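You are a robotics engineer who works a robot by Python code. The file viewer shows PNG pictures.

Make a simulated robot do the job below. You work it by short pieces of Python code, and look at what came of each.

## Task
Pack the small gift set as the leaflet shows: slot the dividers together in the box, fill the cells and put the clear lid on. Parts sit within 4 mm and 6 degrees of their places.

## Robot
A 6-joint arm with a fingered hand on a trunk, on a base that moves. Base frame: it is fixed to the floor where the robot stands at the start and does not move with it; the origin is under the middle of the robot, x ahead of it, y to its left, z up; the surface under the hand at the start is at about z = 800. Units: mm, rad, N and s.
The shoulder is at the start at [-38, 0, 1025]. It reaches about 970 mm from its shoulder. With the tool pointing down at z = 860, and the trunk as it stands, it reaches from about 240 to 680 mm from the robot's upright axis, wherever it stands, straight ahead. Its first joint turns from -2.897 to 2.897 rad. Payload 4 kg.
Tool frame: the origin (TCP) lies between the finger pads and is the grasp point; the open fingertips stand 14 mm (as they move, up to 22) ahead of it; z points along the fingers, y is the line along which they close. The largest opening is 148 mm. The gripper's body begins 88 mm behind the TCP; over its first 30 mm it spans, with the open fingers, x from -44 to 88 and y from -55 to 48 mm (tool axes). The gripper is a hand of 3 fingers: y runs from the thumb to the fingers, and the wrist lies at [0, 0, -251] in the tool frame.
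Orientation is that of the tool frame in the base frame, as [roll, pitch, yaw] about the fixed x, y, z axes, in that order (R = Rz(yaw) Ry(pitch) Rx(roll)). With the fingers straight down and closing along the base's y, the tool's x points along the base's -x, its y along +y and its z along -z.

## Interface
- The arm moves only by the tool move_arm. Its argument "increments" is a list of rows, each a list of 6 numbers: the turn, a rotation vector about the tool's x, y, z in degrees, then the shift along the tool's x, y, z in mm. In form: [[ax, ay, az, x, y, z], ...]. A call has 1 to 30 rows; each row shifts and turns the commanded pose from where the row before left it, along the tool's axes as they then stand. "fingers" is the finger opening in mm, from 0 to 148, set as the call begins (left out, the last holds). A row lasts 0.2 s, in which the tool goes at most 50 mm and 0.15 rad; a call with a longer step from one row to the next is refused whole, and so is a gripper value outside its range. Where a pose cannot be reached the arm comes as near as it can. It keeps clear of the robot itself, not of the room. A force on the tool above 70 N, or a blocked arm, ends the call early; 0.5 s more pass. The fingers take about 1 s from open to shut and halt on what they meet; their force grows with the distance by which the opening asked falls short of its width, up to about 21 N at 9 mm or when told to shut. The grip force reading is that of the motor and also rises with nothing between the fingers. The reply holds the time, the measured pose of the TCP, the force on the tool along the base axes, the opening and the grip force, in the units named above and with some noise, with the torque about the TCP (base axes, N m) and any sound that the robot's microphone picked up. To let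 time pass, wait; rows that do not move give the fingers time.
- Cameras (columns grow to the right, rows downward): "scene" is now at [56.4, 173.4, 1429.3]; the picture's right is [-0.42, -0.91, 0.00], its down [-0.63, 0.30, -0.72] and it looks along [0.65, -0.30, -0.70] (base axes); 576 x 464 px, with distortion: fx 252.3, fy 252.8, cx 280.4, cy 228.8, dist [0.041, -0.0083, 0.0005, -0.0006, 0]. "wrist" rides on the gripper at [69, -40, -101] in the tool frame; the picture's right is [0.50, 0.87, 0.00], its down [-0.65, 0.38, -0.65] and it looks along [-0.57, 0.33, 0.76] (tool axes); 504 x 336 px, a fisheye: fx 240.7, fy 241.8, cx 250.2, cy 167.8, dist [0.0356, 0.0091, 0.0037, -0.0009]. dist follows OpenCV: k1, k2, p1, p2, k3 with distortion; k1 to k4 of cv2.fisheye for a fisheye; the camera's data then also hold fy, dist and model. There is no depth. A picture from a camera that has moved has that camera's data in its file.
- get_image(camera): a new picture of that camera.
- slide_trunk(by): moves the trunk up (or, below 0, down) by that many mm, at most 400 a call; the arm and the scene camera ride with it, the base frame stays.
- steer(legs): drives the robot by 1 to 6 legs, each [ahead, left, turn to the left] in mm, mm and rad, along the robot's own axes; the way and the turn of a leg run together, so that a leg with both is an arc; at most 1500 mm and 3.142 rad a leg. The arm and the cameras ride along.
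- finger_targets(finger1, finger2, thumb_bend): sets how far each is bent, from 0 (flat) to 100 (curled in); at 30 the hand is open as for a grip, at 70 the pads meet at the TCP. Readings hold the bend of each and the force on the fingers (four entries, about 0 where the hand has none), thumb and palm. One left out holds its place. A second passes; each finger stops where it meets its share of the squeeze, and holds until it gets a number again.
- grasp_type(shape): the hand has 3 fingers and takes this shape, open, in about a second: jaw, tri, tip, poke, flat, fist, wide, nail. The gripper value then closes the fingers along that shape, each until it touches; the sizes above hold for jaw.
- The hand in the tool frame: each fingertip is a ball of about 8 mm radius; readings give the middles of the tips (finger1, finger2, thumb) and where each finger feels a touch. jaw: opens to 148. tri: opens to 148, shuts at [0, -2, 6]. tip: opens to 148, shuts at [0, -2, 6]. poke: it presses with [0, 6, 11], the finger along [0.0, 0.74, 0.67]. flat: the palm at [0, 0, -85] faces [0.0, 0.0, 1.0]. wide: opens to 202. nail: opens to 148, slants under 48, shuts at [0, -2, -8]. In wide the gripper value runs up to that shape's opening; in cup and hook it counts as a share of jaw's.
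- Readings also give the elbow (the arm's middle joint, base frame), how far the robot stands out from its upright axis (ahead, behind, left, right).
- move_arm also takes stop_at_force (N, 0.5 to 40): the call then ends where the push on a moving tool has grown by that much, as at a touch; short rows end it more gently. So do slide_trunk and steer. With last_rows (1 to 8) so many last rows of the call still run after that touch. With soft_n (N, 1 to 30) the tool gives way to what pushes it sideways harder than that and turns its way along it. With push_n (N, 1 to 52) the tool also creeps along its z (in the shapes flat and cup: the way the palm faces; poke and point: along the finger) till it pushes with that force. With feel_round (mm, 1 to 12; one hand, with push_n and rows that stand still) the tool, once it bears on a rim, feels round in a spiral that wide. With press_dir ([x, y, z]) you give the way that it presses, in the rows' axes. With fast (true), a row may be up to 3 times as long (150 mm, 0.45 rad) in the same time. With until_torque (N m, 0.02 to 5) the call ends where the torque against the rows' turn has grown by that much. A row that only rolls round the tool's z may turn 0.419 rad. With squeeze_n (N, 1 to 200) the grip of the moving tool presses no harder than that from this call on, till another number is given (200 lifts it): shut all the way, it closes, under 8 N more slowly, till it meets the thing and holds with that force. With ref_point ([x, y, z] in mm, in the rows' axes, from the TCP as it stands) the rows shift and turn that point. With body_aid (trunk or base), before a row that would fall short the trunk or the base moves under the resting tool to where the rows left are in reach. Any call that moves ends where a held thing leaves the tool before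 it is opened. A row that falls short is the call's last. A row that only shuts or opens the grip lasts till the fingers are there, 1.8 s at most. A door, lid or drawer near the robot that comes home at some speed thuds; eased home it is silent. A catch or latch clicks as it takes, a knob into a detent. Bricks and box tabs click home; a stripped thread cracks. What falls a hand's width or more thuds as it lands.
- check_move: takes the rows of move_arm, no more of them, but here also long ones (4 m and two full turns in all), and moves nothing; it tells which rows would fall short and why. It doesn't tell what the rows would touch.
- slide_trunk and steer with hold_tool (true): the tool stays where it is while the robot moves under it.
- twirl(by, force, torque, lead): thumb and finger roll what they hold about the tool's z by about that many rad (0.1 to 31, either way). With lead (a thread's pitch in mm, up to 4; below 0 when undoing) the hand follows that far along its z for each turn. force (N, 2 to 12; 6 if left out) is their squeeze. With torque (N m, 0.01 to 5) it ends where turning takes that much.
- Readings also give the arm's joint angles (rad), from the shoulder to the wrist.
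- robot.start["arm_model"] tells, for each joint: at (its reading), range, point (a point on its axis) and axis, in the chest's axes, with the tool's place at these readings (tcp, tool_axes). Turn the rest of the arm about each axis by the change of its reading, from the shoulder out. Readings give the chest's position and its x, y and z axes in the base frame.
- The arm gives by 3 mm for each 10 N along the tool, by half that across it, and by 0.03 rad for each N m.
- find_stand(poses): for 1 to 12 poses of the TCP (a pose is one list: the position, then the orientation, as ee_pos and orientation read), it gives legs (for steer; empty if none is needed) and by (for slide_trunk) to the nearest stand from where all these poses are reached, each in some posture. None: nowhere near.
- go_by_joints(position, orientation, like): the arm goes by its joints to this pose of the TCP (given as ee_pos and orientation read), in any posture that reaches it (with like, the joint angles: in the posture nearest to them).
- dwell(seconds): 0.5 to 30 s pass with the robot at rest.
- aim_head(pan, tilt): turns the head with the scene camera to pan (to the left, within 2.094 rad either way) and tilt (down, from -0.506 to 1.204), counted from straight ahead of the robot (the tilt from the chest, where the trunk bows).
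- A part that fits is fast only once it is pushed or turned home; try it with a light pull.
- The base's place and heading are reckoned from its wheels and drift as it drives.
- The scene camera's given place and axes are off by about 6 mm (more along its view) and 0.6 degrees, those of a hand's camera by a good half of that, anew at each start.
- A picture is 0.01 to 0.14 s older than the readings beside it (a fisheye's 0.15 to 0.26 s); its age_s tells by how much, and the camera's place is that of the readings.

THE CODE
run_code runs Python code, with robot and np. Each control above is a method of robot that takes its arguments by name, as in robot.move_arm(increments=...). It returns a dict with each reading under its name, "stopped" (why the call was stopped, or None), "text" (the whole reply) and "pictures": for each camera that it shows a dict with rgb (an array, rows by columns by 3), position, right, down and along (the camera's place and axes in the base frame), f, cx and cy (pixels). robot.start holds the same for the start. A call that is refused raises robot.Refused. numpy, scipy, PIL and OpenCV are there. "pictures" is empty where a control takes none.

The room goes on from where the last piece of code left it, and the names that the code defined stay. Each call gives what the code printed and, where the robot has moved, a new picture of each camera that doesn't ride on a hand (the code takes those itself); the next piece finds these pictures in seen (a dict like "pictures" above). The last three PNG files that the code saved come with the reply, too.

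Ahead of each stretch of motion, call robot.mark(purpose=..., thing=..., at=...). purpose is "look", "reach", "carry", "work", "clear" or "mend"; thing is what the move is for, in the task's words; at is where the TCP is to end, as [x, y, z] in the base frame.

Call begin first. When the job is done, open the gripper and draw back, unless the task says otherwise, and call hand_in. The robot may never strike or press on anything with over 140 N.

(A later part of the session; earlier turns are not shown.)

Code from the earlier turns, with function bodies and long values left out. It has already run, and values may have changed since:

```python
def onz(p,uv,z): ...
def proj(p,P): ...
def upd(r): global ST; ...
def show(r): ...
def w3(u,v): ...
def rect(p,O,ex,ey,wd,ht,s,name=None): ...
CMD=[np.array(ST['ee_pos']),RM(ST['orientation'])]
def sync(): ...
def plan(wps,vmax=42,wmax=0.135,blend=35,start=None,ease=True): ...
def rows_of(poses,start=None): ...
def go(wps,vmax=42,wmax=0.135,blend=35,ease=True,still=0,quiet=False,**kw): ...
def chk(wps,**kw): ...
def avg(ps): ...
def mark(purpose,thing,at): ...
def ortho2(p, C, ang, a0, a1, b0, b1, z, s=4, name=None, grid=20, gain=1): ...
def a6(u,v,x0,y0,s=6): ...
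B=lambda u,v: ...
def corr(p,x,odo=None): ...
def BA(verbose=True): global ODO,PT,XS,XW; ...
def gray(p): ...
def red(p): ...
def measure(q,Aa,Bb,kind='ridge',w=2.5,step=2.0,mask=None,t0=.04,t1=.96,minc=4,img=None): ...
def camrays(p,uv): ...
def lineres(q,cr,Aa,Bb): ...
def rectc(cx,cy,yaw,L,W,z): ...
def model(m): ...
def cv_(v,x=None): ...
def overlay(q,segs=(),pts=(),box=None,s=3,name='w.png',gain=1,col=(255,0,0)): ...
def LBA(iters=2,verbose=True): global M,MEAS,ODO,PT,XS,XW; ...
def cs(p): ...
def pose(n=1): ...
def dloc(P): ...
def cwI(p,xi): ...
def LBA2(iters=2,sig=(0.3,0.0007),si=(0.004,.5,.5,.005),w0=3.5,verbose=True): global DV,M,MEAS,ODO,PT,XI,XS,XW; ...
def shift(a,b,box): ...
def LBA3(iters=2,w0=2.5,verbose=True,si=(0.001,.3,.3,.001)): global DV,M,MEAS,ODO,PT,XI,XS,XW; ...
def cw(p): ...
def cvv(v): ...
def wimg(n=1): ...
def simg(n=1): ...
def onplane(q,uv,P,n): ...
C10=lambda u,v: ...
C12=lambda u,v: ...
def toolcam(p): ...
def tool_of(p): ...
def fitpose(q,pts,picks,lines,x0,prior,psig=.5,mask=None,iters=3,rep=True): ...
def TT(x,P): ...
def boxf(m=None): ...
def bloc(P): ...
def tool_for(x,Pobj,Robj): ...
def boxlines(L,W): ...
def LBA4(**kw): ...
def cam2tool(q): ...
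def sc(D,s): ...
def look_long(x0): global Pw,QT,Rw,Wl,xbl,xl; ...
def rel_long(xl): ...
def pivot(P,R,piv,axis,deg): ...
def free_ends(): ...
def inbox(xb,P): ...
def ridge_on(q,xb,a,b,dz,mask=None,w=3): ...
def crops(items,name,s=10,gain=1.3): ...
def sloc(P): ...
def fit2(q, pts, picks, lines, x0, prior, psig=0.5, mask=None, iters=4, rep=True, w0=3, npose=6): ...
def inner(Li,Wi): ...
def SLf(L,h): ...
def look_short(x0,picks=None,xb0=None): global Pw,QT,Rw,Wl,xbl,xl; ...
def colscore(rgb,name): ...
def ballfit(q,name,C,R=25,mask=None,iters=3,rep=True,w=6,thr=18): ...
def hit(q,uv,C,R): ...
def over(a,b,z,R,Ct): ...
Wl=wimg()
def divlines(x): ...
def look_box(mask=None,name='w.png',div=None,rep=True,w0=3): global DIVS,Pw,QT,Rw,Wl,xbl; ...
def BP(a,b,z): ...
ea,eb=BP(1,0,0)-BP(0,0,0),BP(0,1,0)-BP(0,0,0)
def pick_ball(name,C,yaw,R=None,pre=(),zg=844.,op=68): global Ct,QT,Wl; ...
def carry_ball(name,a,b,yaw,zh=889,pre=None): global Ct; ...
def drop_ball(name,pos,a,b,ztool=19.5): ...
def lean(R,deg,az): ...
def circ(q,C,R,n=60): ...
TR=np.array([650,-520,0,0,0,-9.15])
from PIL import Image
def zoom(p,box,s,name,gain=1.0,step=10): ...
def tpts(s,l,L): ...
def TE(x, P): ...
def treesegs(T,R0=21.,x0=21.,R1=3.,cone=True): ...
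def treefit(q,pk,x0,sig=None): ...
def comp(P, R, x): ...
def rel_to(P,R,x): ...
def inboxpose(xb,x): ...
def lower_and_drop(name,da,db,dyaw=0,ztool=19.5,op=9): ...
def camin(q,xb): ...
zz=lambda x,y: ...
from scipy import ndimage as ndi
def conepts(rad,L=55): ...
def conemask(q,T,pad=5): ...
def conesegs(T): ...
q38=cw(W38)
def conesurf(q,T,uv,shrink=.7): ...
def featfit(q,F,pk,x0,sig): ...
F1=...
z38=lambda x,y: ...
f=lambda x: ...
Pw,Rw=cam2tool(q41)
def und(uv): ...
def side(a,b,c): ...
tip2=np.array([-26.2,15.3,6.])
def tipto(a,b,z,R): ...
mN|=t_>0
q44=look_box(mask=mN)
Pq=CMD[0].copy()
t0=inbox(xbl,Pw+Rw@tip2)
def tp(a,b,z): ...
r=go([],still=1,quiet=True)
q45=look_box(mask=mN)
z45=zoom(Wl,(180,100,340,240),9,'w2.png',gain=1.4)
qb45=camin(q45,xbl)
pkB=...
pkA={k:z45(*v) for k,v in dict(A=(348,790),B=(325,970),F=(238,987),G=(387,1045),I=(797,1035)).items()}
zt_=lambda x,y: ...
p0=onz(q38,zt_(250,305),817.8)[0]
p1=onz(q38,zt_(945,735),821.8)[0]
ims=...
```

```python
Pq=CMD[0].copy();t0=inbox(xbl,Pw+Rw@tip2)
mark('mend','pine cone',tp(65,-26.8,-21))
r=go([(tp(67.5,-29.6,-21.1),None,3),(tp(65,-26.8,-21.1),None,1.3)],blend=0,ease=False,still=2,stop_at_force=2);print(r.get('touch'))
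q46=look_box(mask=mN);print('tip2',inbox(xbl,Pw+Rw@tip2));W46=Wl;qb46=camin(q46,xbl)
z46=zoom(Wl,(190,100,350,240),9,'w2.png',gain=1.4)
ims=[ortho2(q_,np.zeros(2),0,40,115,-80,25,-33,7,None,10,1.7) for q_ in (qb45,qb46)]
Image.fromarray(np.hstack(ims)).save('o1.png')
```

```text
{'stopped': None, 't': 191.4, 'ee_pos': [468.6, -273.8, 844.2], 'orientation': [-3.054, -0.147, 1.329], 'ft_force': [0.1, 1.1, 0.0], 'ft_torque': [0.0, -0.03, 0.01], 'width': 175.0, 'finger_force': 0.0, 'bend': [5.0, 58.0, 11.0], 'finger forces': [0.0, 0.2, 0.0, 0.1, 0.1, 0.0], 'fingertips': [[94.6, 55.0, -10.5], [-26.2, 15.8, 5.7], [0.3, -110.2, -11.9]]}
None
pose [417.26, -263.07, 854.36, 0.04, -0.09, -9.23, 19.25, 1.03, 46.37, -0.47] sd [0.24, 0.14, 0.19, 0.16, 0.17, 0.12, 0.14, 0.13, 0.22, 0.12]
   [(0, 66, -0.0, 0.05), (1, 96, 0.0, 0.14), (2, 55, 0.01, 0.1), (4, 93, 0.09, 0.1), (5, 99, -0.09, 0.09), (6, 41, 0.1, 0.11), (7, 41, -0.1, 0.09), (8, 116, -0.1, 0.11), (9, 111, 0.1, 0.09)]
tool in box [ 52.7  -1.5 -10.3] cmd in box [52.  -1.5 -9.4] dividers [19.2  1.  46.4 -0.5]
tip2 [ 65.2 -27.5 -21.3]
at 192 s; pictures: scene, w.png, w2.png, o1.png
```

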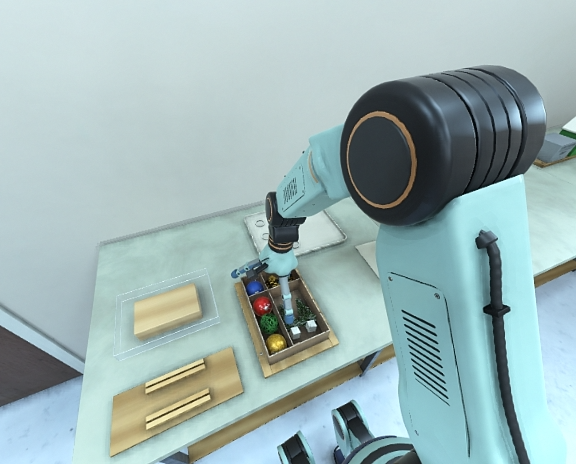

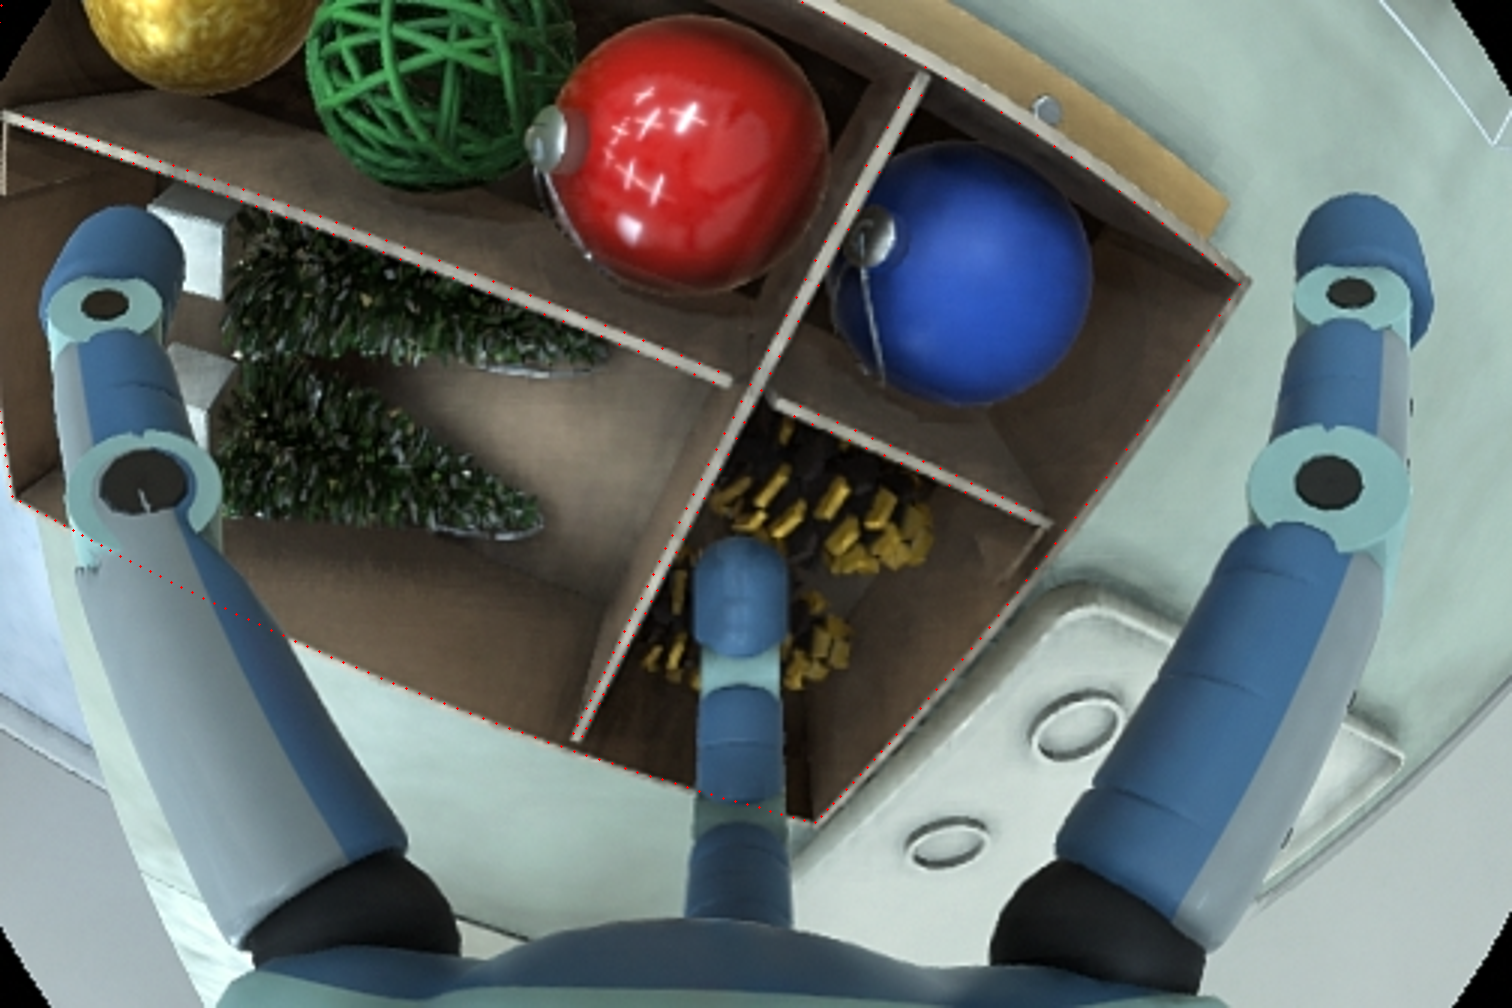

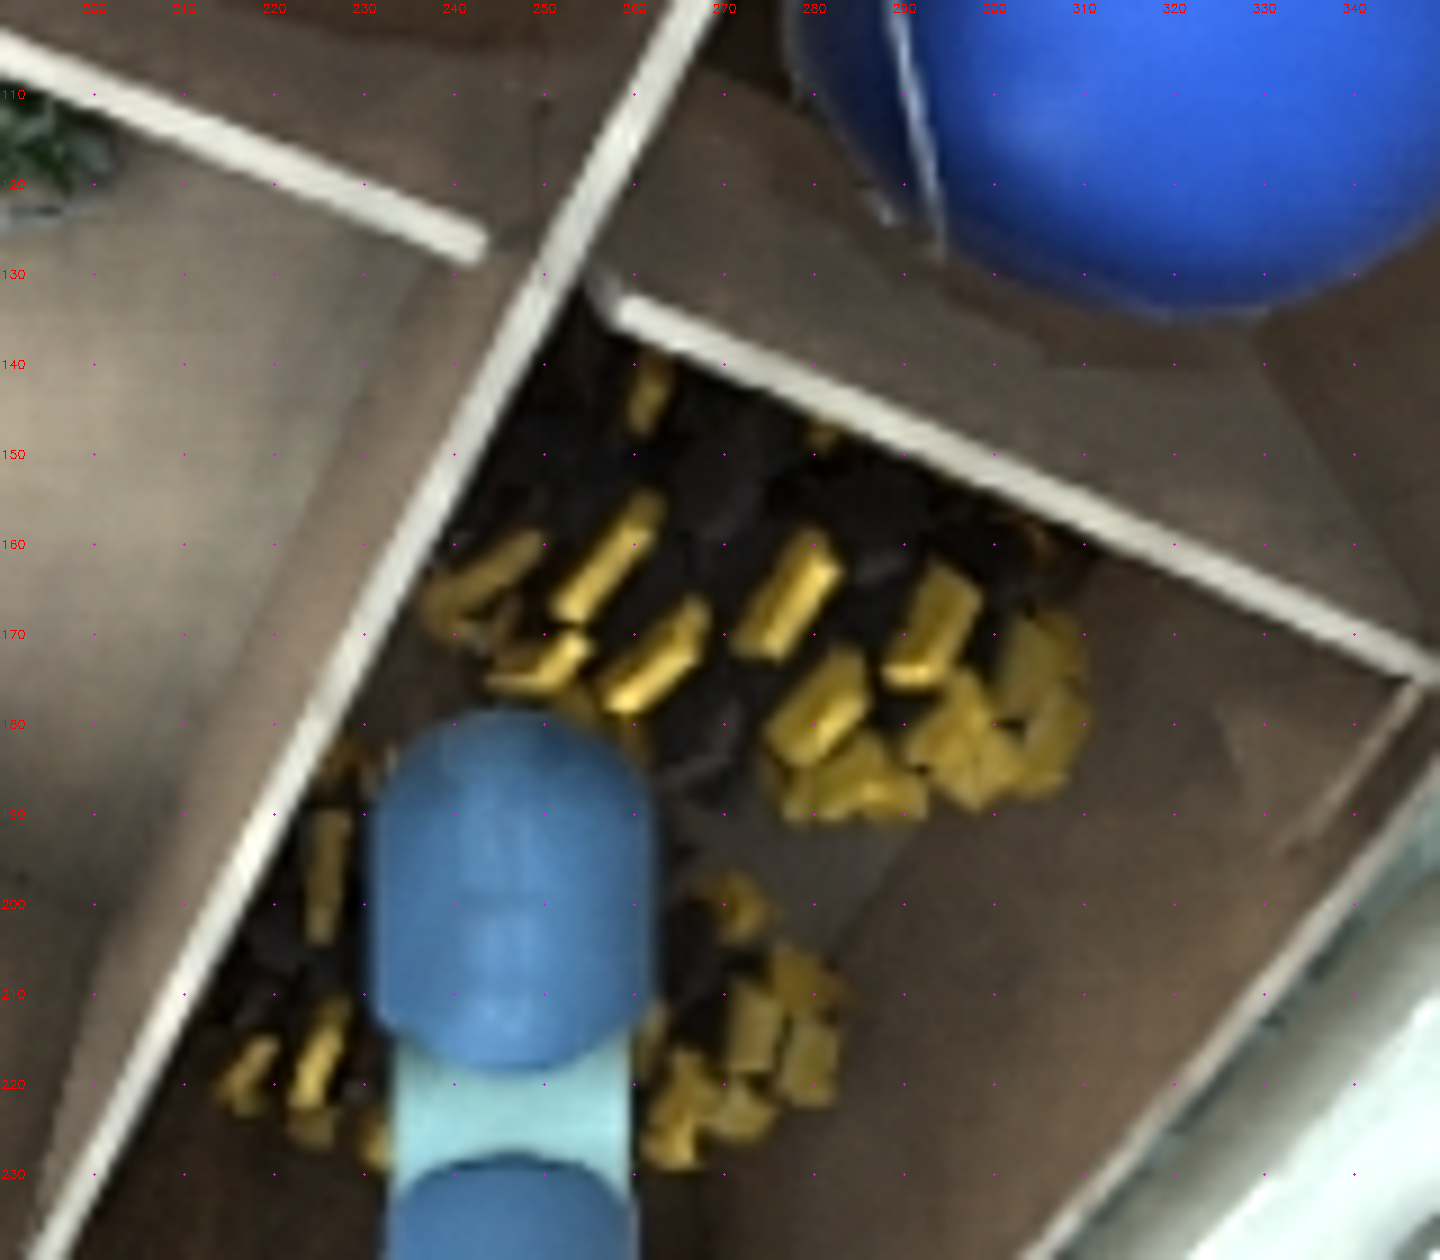

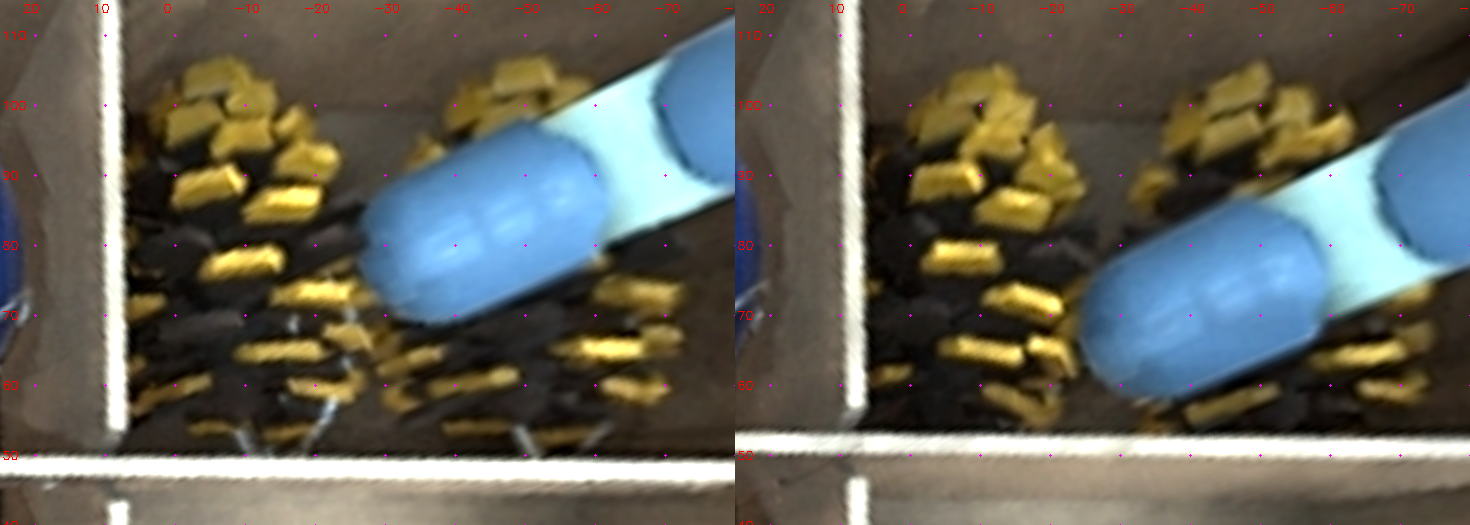

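```python
pkB={k:z46(*v) for k,v in dict(B=(610,555),C=(788,595),D=(935,627),F=(483,575),G=(655,658),H=(818,710),I=(1055,735)).items()}
KB=featfit(qb46,F1,pkB,[81,-7,-37,0,0,0],[4,4,.5,12,5,8])
pkA={k:z46(*v) for k,v in dict(A=(325,875),B=(322,1055),F=(248,1075),I=(808,1065)).items()}
KA2=featfit(qb46,F1,pkA,[81,-50,-37,0,0,1],[4,4,.5,12,5,8])
for nm_,qq_,zz_,pp in (('45',qb45,z45,[(1078,622),(803,1033),(348,790),(325,970),(238,987)]),('46',qb46,z46,[(1060,722),(808,1060),(325,875),(322,1055),(248,1075)])):
    print(nm_,[onz(qq_,zz_(*p_),z_)[0][:2].round(1).tolist() for p_,z_ in zip(pp,(-33,-33,-30,-21,-23))])
print({k:v.round(1).tolist() for k,v in F1.items()})
```

```text
fit [ 79.4  -5.8 -37.2   4.3   0.7  -7.4] res [-1.2  0.1  0.2  0.4  0.9 -0.5  0.  -0.5 -1.8  1.3  1.2 -0.5 -0.1  0.3]
fit [ 79.1 -49.6 -36.9   0.1   2.    8.5] res [-0.3  0.3  0.3 -0.4  0.1 -0.1 -0.1  0.1]
45 [[103.7, -4.6], [104.1, -49.2], [60.1, -40.2], [63.1, -50.1], [58.0, -56.5]]
46 [[102.5, -7.9], [101.9, -46.5], [56.7, -43.4], [61.2, -53.1], [57.3, -59.6]]
{'A': [-22.0, 11.9, 9.6], 'B': [-18.8, 0.8, 16.5], 'C': [-6.9, 5.6, 17.3], 'D': [4.4, 8.3, 14.3], 'E': [-9.6, 16.6, 6.9], 'F': [-23.5, -6.3, 13.3], 'G': [-11.7, -4.9, 17.1], 'H': [0.6, 0.0, 17.4], 'I': [21.8, 1.4, 7.4]}
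at 192 s; pictures: none, as the robot has not moved
```

```python
Pq=CMD[0].copy();t0=inbox(xbl,Pw+Rw@tip2)
mark('mend','pine cone',tp(85,-28.7,-23.5))
r=go([(tp(79,-28.7,-21.2),None,3.5),(tp(85,-28.7,-23.5),None,1.8)],blend=0,ease=False,still=2,stop_at_force=2);print(r.get('touch'))
q47=look_box(mask=mN);print('tip2',inbox(xbl,Pw+Rw@tip2));W47=Wl;qb47=camin(q47,xbl)
z47=zoom(Wl,(170,90,330,230),9,'w2.png',gain=1.4)
ims=[ortho2(q_,np.zeros(2),0,40,115,-80,25,-25,7,None,10,1.7) for q_ in (qb46,qb47)]
Image.fromarray(np.hstack(ims)).save('o1.png')
```

```text
{'stopped': None, 't': 193.8, 'ee_pos': [487.8, -276.5, 841.9], 'orientation': [-3.054, -0.147, 1.329], 'ft_force': [0.0, -1.1, 1.0], 'ft_torque': [0.02, 0.0, -0.02], 'width': 175.0, 'finger_force': 0.4, 'bend': [5.0, 58.0, 11.0], 'finger forces': [0.0, 0.1, 0.0, 0.0, 0.1, 0.0], 'fingertips': [[94.6, 55.0, -10.5], [-26.2, 15.8, 5.7], [0.3, -110.2, -11.9]]}
None
pose [417.06, -262.76, 853.23, 0.06, -0.04, -9.12, 19.31, 1.07, 46.38, -0.43] sd [0.18, 0.19, 0.22, 0.18, 0.15, 0.11, 0.18, 0.12, 0.18, 0.13]
   [(0, 59, -0.0, 0.07), (1, 102, -0.0, 0.11), (2, 56, 0.0, 0.1), (4, 76, 0.04, 0.07), (5, 83, -0.0, 0.07), (6, 46, 0.1, 0.1), (7, 46, -0.1, 0.09), (8, 122, -0.05, 0.1), (9, 121, 0.1, 0.1)]
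tool in box [ 72.   -2.6 -12.7] cmd in box [ 72.   -3.  -10.5] dividers [19.3  1.1 46.4 -0.4]
tip2 [ 84.6 -28.6 -23.7]
at 194 s; pictures: scene, w.png, w2.png, o1.png
```

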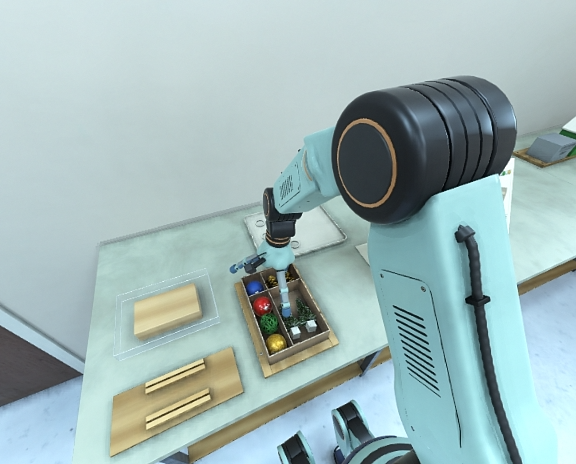

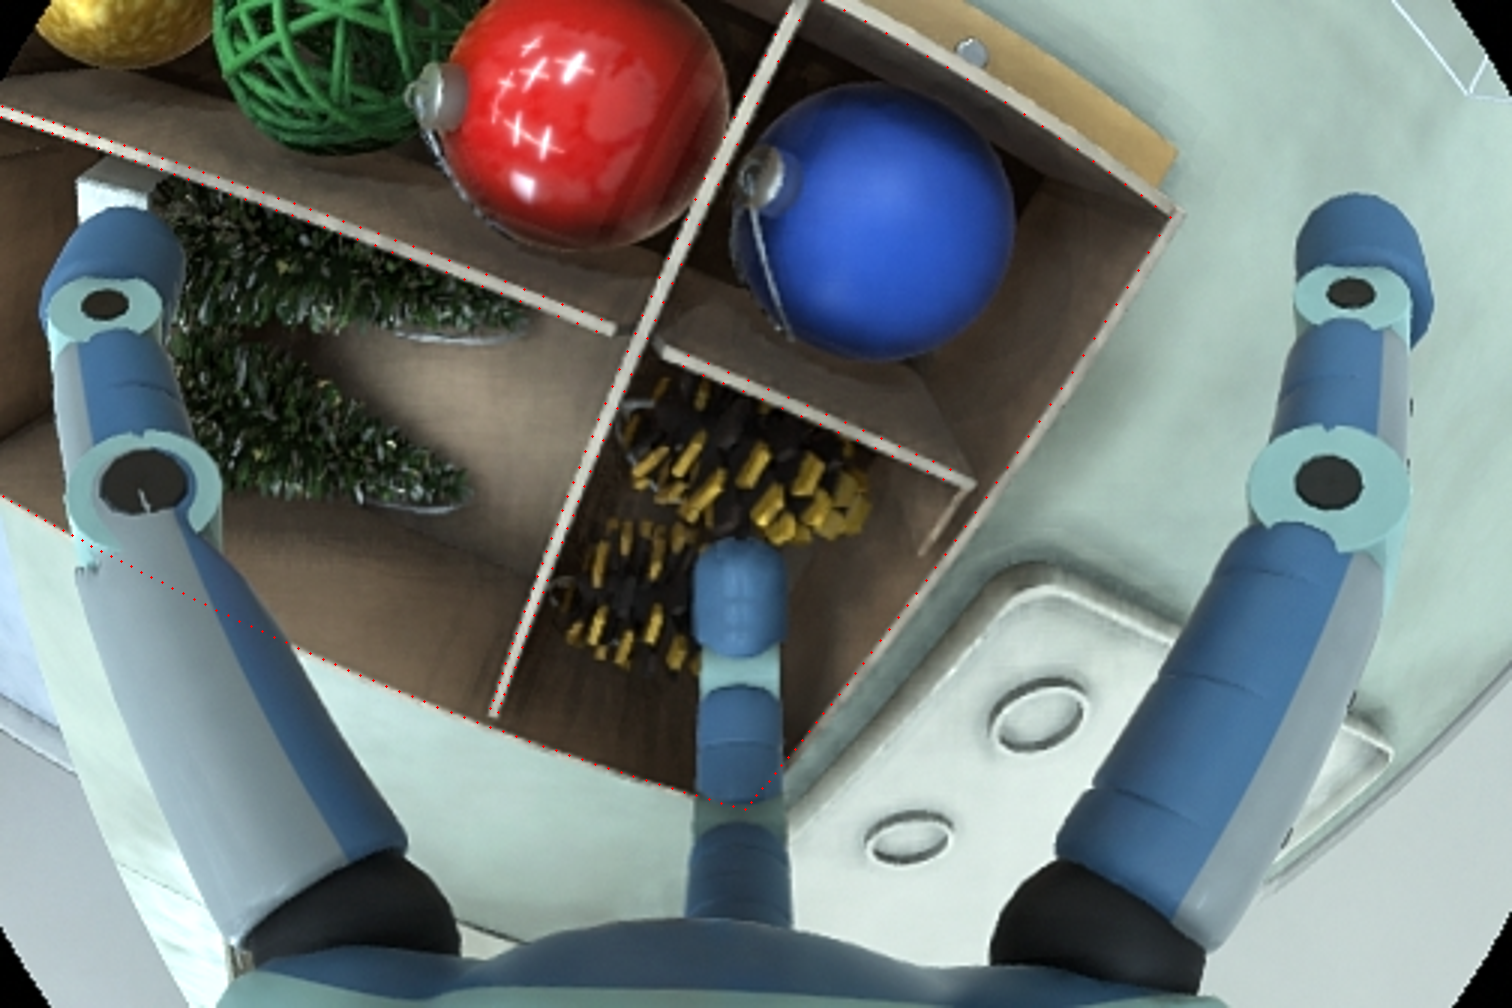

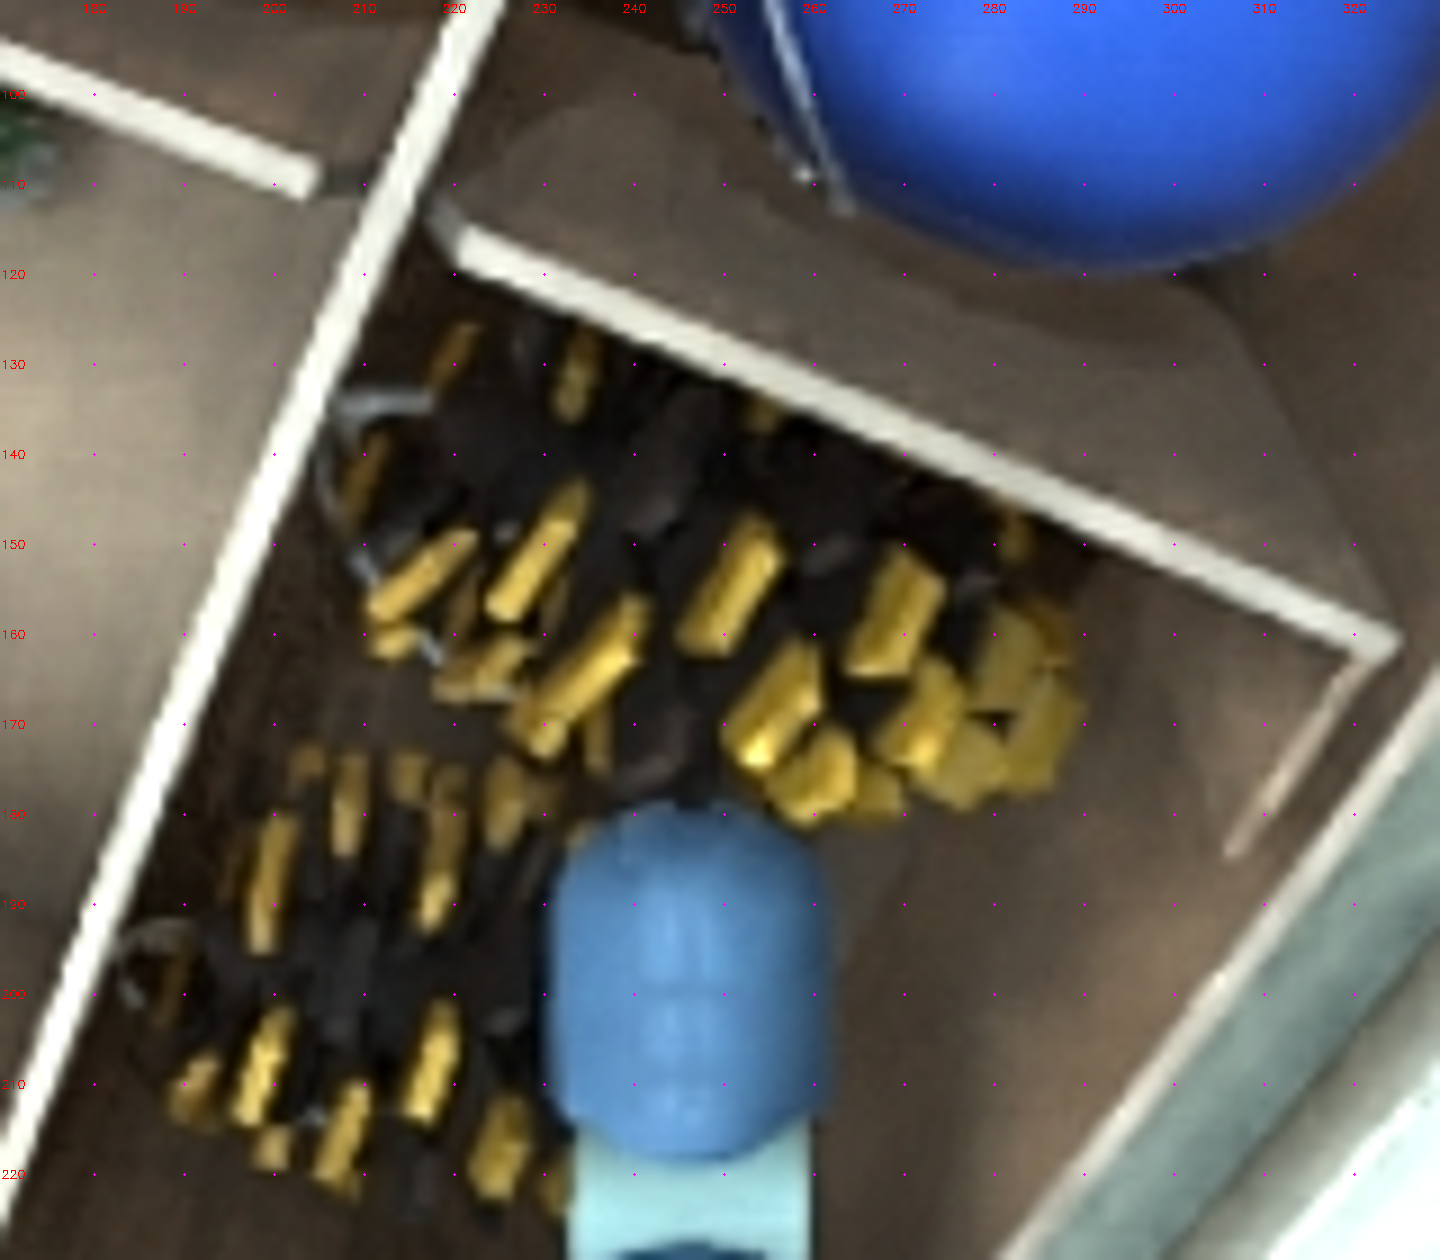

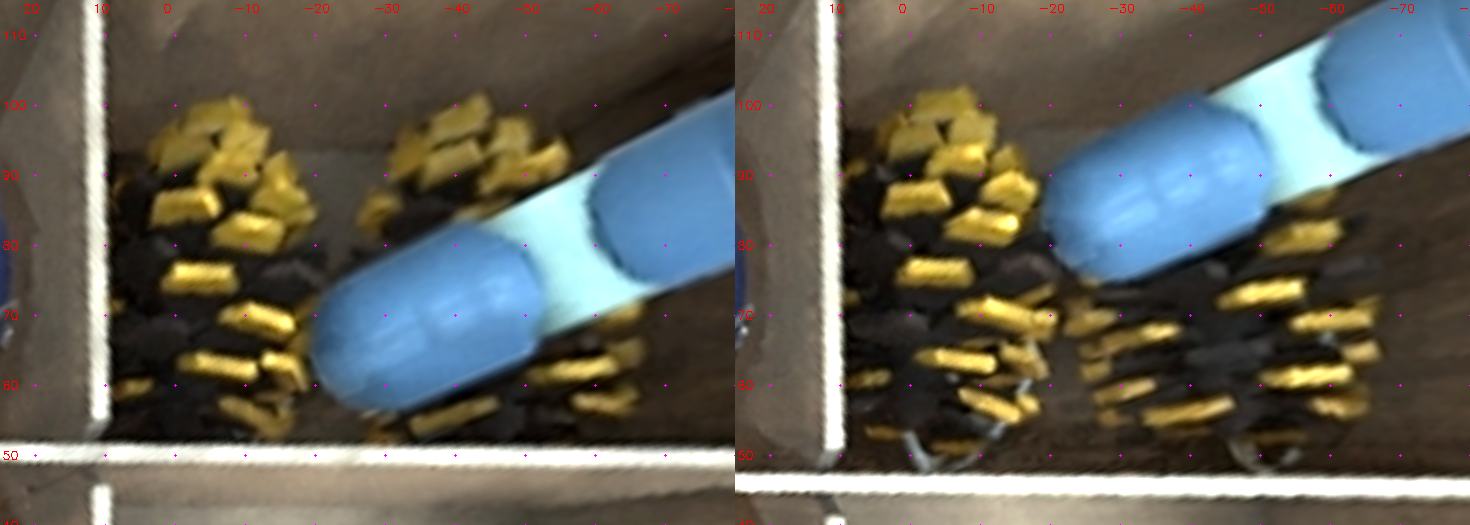

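```python
pkB={k:z47(*v) for k,v in dict(B=(538,552),C=(735,585),D=(900,612),F=(420,575),G=(585,673),H=(778,707),I=(1040,740)).items()}
KB=featfit(qb47,F1,pkB,[81,-7,-37,0,0,0],[4,4,.5,12,5,8])
pkA={k:z47(*v) for k,v in dict(A=(270,885),B=(264,1067),C=(435,1062),E=(442,850),F=(193,1085),G=(343,1135),H=(503,1147)).items()}
KA2=featfit(qb47,F1,pkA,[81,-50,-37,0,0,1],[4,4,.5,12,5,8])
p0=onz(qb47,z47(433,403),-37)[0];p1=onz(qb47,z47(1043,728),-33)[0];print('B',p0,p1,np.degrees(np.arctan2(p1[1]-p0[1],p1[0]-p0[0]))-2.6)
print('A wire',onz(qb47,z47(195,930),-37)[0])
```

```text
fit [ 80.5  -6.4 -37.2   1.6   2.5  -6.6] res [-0.6 -0.1 -0.   0.3  0.4  0.1 -0.2  0.1 -0.2 -0.1  0.9 -0.4 -0.   0.2]
fit [ 79.  -49.9 -37.1   0.9   1.5   7.1] res [-0.6 -0.3  0.  -0.5 -0.3  0.3  0.5  0.4  0.1  0.  -0.5  1.1  0.9 -0.7]
B [ 53.9  -5.1 -37. ] [103.2  -7.8 -33. ] -5.687892499227184
A wire [ 53.  -56.1 -37. ]
at 194 s; pictures: none, as the robot has not moved
```

```python
Pq=CMD[0].copy();t0=inbox(xbl,Pw+Rw@tip2)
mark('mend','pine cone',tp(87.6,-25.7,-23.7))
r=go([(tp(87.6,-25.7,-23.7),None,1.2)],blend=0,ease=False,still=2,stop_at_force=2);print(r.get('touch'))
q48=look_box(mask=mN);print('tip2',inbox(xbl,Pw+Rw@tip2));W48=Wl;qb48=camin(q48,xbl)
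z48=zoom(Wl,(170,90,330,230),9,'w2.png',gain=1.4)
def goldscore(q):
    f_=q['rgb'].astype(float);return np.clip((f_[...,0]+f_[...,1])/2-f_[...,2]-8,0,None)
def blobs(q,T,keys,rad=3.2):
    # centroid of the gold scale nearest to each predicted feature
    g=goldscore(q);out={}
    lab,n=ndi.label(g>38)
    for k in keys:
        u=proj(q,TE(T,F1[k]))[0];yy,xx=np.nonzero(lab);j=np.argmin(np.hypot(xx-u[0],yy-u[1]));m=lab==lab[yy[j],xx[j]]
        c=np.array(ndi.center_of_mass(m))[::-1];out[k]=(c,m.sum(),np.linalg.norm(c-u))
    return out
print(blobs(qb47,KB,'BCDFGH'));print(blobs(qb48,KB,'BCDFGH'))
```

```text
{'stopped': None, 't': 196.3, 'ee_pos': [492.5, -273.7, 841.8], 'orientation': [-3.054, -0.147, 1.328], 'ft_force': [-0.3, 0.2, 0.2], 'ft_torque': [0.0, -0.02, -0.03], 'width': 175.0, 'finger_force': 0.0, 'bend': [5.0, 58.0, 11.0], 'finger forces': [0.0, 0.3, 0.1, 0.0, 0.1, 0.0], 'fingertips': [[94.6, 55.0, -10.5], [-26.2, 15.8, 5.7], [0.3, -110.2, -11.9]]}
[None, [-44.5, 34.0, -24.3], None]
pose [416.16, -262.85, 853.99, 0.05, -0.09, -9.23, 19.32, 1.03, 46.32, -0.45] sd [0.18, 0.17, 0.24, 0.18, 0.16, 0.11, 0.18, 0.12, 0.19, 0.13]
   [(0, 63, 0.0, 0.06), (1, 95, 0.0, 0.14), (2, 54, 0.01, 0.1), (4, 64, -0.0, 0.11), (5, 69, -0.0, 0.06), (6, 46, 0.1, 0.11), (7, 46, -0.1, 0.08), (8, 120, -0.0, 0.1), (9, 119, 0.0, 0.08)]
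tool in box [ 75.4   0.3 -12.4] cmd in box [ 75.9   0.2 -11.3] dividers [19.3  1.  46.3 -0.5]
tip2 [ 88.  -25.7 -23.4]
{'B': (array([228.5, 152.6]), np.int64(51), np.float64(1.8602287144752059)), 'C': (array([251.3, 155.2]), np.int64(63), np.float64(0.30334017028685056)), 'D': (array([269.2, 159. ]), np.int64(69), np.float64(1.5876670960289565)), 'F': (array([214.8, 156.1]), np.int64(52), np.float64(2.9098861232168116)), 'G': (array([234.2, 165.7]), np.int64(87), np.float64(1.4745068089470135)), 'H': (array([267.6, 172.4]), np.int64(328), np.float64(11.644824929037064))}
{'B': (array([218.8, 153.2]), np.int64(35), np.float64(2.7367110757455797)), 'C': (array([241.6, 154.5]), np.int64(65), np.float64(2.7149654360682867)), 'D': (array([261.6, 156.1]), np.int64(52), np.float64(2.995267741384728)), 'F': (array([207.3, 156.5]), np.int64(35), np.float64(2.33073257815934)), 'G': (array([227.1, 165. ]), np.int64(65), np.float64(0.5827857297162032)), 'H': (array([248.5, 166.9]), np.int64(61), np.float64(2.4034712301457217))}
at 196 s; pictures: scene, w.png, w2.png
```

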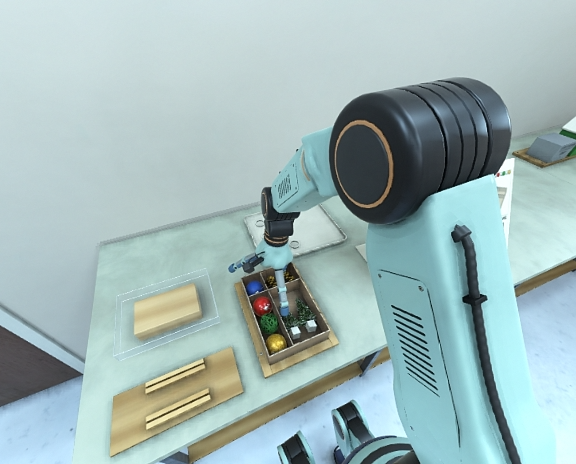

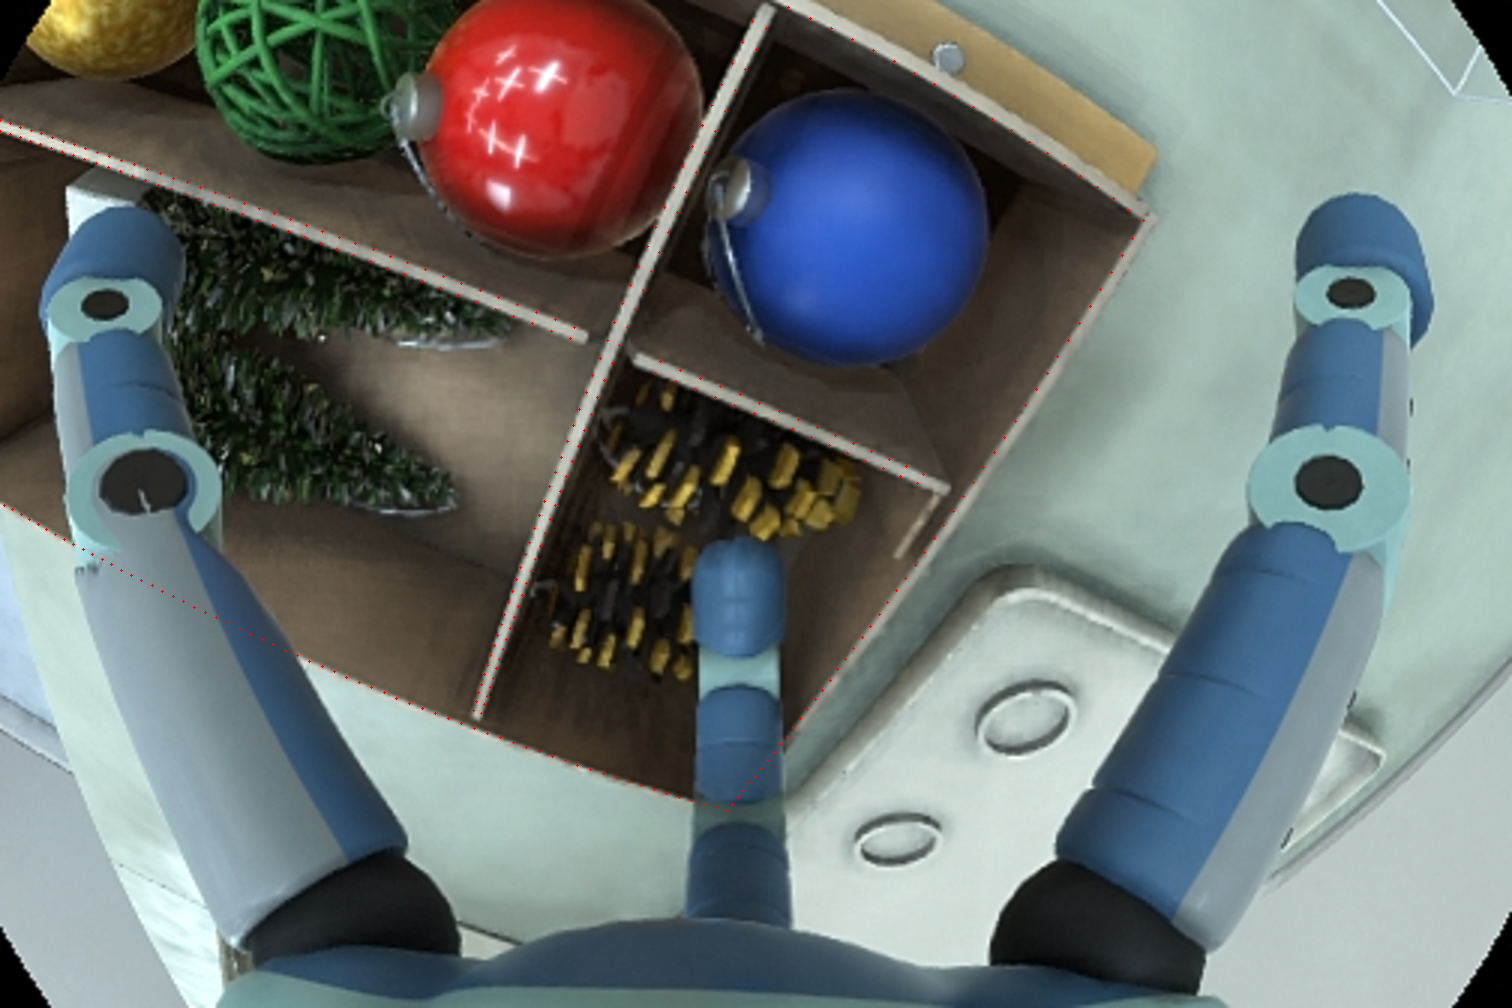

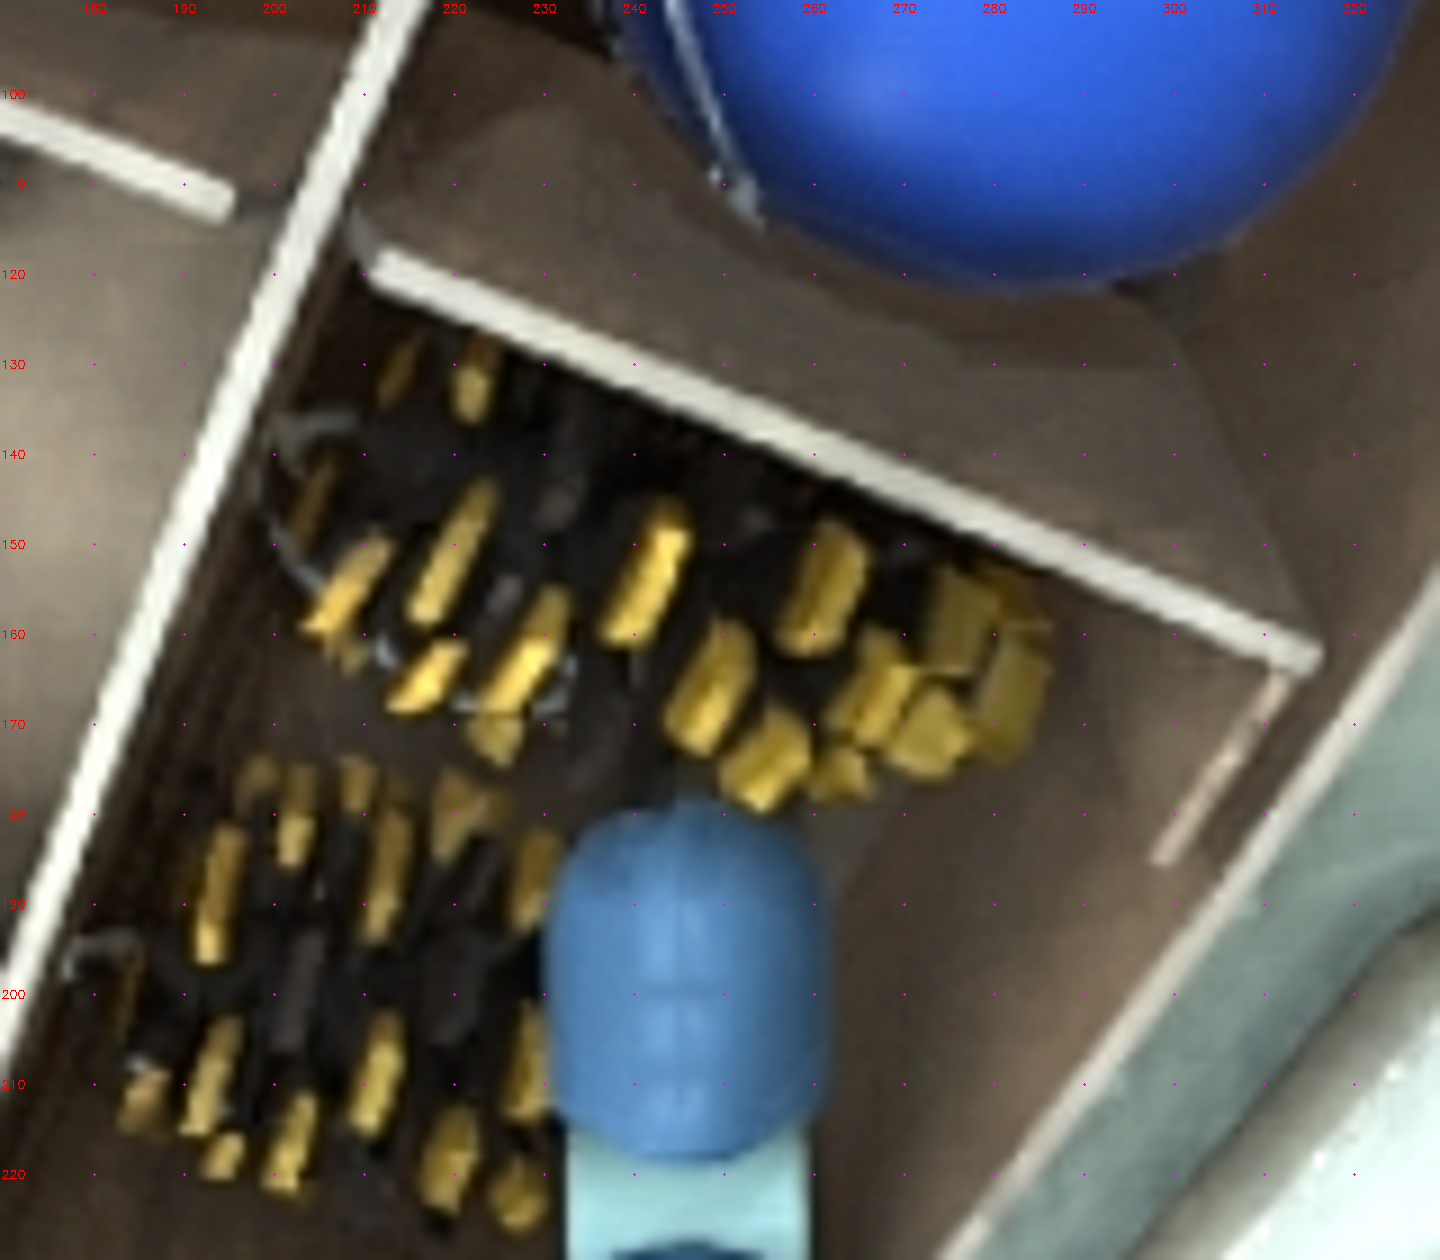

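```python
pkB={k:z48(*v) for k,v in dict(B=(455,552),C=(650,570),D=(827,587),F=(350,587),G=(525,655),H=(713,685),I=(1010,705)).items()}
KB=featfit(qb48,F1,pkB,[81,-7,-37,0,0,0],[4,4,.5,12,5,8])
pkA={k:z48(*v) for k,v in dict(A=(218,895),B=(213,1075),C=(378,1075),E=(387,876),F=(143,1098),G=(292,1142),H=(452,1158),D=(532,1062)).items()}
KA2=featfit(qb48,F1,pkA,[81,-50,-37,0,0,1],[4,4,.5,12,5,8])
p0=onz(qb48,z48(358,420),-37)[0];p1=onz(qb48,z48(1012,695),-33)[0];print('B',p0,p1,np.degrees(np.arctan2(p1[1]-p0[1],p1[0]-p0[0]))-2.6)
print('touch in box',inbox(xbl,Pw+Rw@np.array([-44.5,34,-24.3])))
```

```text
fit [ 80.4  -3.9 -37.2   3.1  -1.1   0.4] res [-0.6 -0.1 -0.1  0.2  0.4 -0.4  0.3 -0.3 -1.   1.4  0.8 -0.1 -0.1  0.1]
fit [ 79.7 -51.3 -37.2  -0.8  -0.1   7.1] res [-0.4  0.1 -0.2 -0.1 -0.3  0.2  0.6 -0.6  0.3 -0.1 -0.7  1.7  0.3 -0.3
  0.3  0.2]
B [ 53.   -5.8 -37. ] [103.3  -3.7 -33. ] -0.1521792280455463
touch in box [107.4 -49.7   2.2]
at 196 s; pictures: none, as the robot has not moved
```

```python
Pq=CMD[0].copy();t0=inbox(xbl,Pw+Rw@tip2)
mark('mend','pine cone',tp(85.8,-31.3,-23.6))
r=go([(tp(81.3,-27.4,-22.6),None,2.5),(tp(82.2,-28.4,-23.1),None,1.3),(tp(85.8,-31.3,-23.6),None,1.2)],blend=0,ease=False,still=2,stop_at_force=2);print(r.get('touch'))
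q49=look_box(mask=mN);print('tip2',inbox(xbl,Pw+Rw@tip2));W49=Wl;qb49=camin(q49,xbl)
z49=zoom(Wl,(170,90,330,230),9,'w2.png',gain=1.4)
```

```text
{'stopped': None, 't': 198.5, 'ee_pos': [487.4, -279.9, 842.8], 'orientation': [-3.054, -0.147, 1.329], 'ft_force': [0.9, 0.7, 1.2], 'ft_torque': [-0.03, -0.01, 0.0], 'width': 175.0, 'finger_force': 0.1, 'bend': [5.0, 58.0, 11.0], 'finger forces': [0.0, 0.0, 0.0, 0.0, 0.0, 0.1], 'fingertips': [[94.6, 55.0, -10.5], [-26.2, 15.8, 5.7], [0.3, -110.2, -11.9]]}
None
pose [416.8, -262.98, 854.03, 0.03, -0.05, -9.11, 19.35, 1.05, 46.39, -0.38] sd [0.17, 0.2, 0.21, 0.17, 0.15, 0.12, 0.18, 0.12, 0.17, 0.13]
   [(0, 52, -0.0, 0.06), (1, 102, 0.0, 0.08), (2, 57, 0.0, 0.08), (4, 85, 0.08, 0.07), (5, 92, -0.0, 0.08), (6, 46, 0.1, 0.11), (7, 47, -0.1, 0.1), (8, 123, -0.0, 0.09), (9, 123, 0.09, 0.09)]
tool in box [ 73.3  -5.2 -12.2] cmd in box [ 73.   -5.5 -11.4] dividers [19.3  1.1 46.4 -0.4]
tip2 [ 85.9 -31.2 -23.3]
at 199 s; pictures: scene, w.png, w2.png
```

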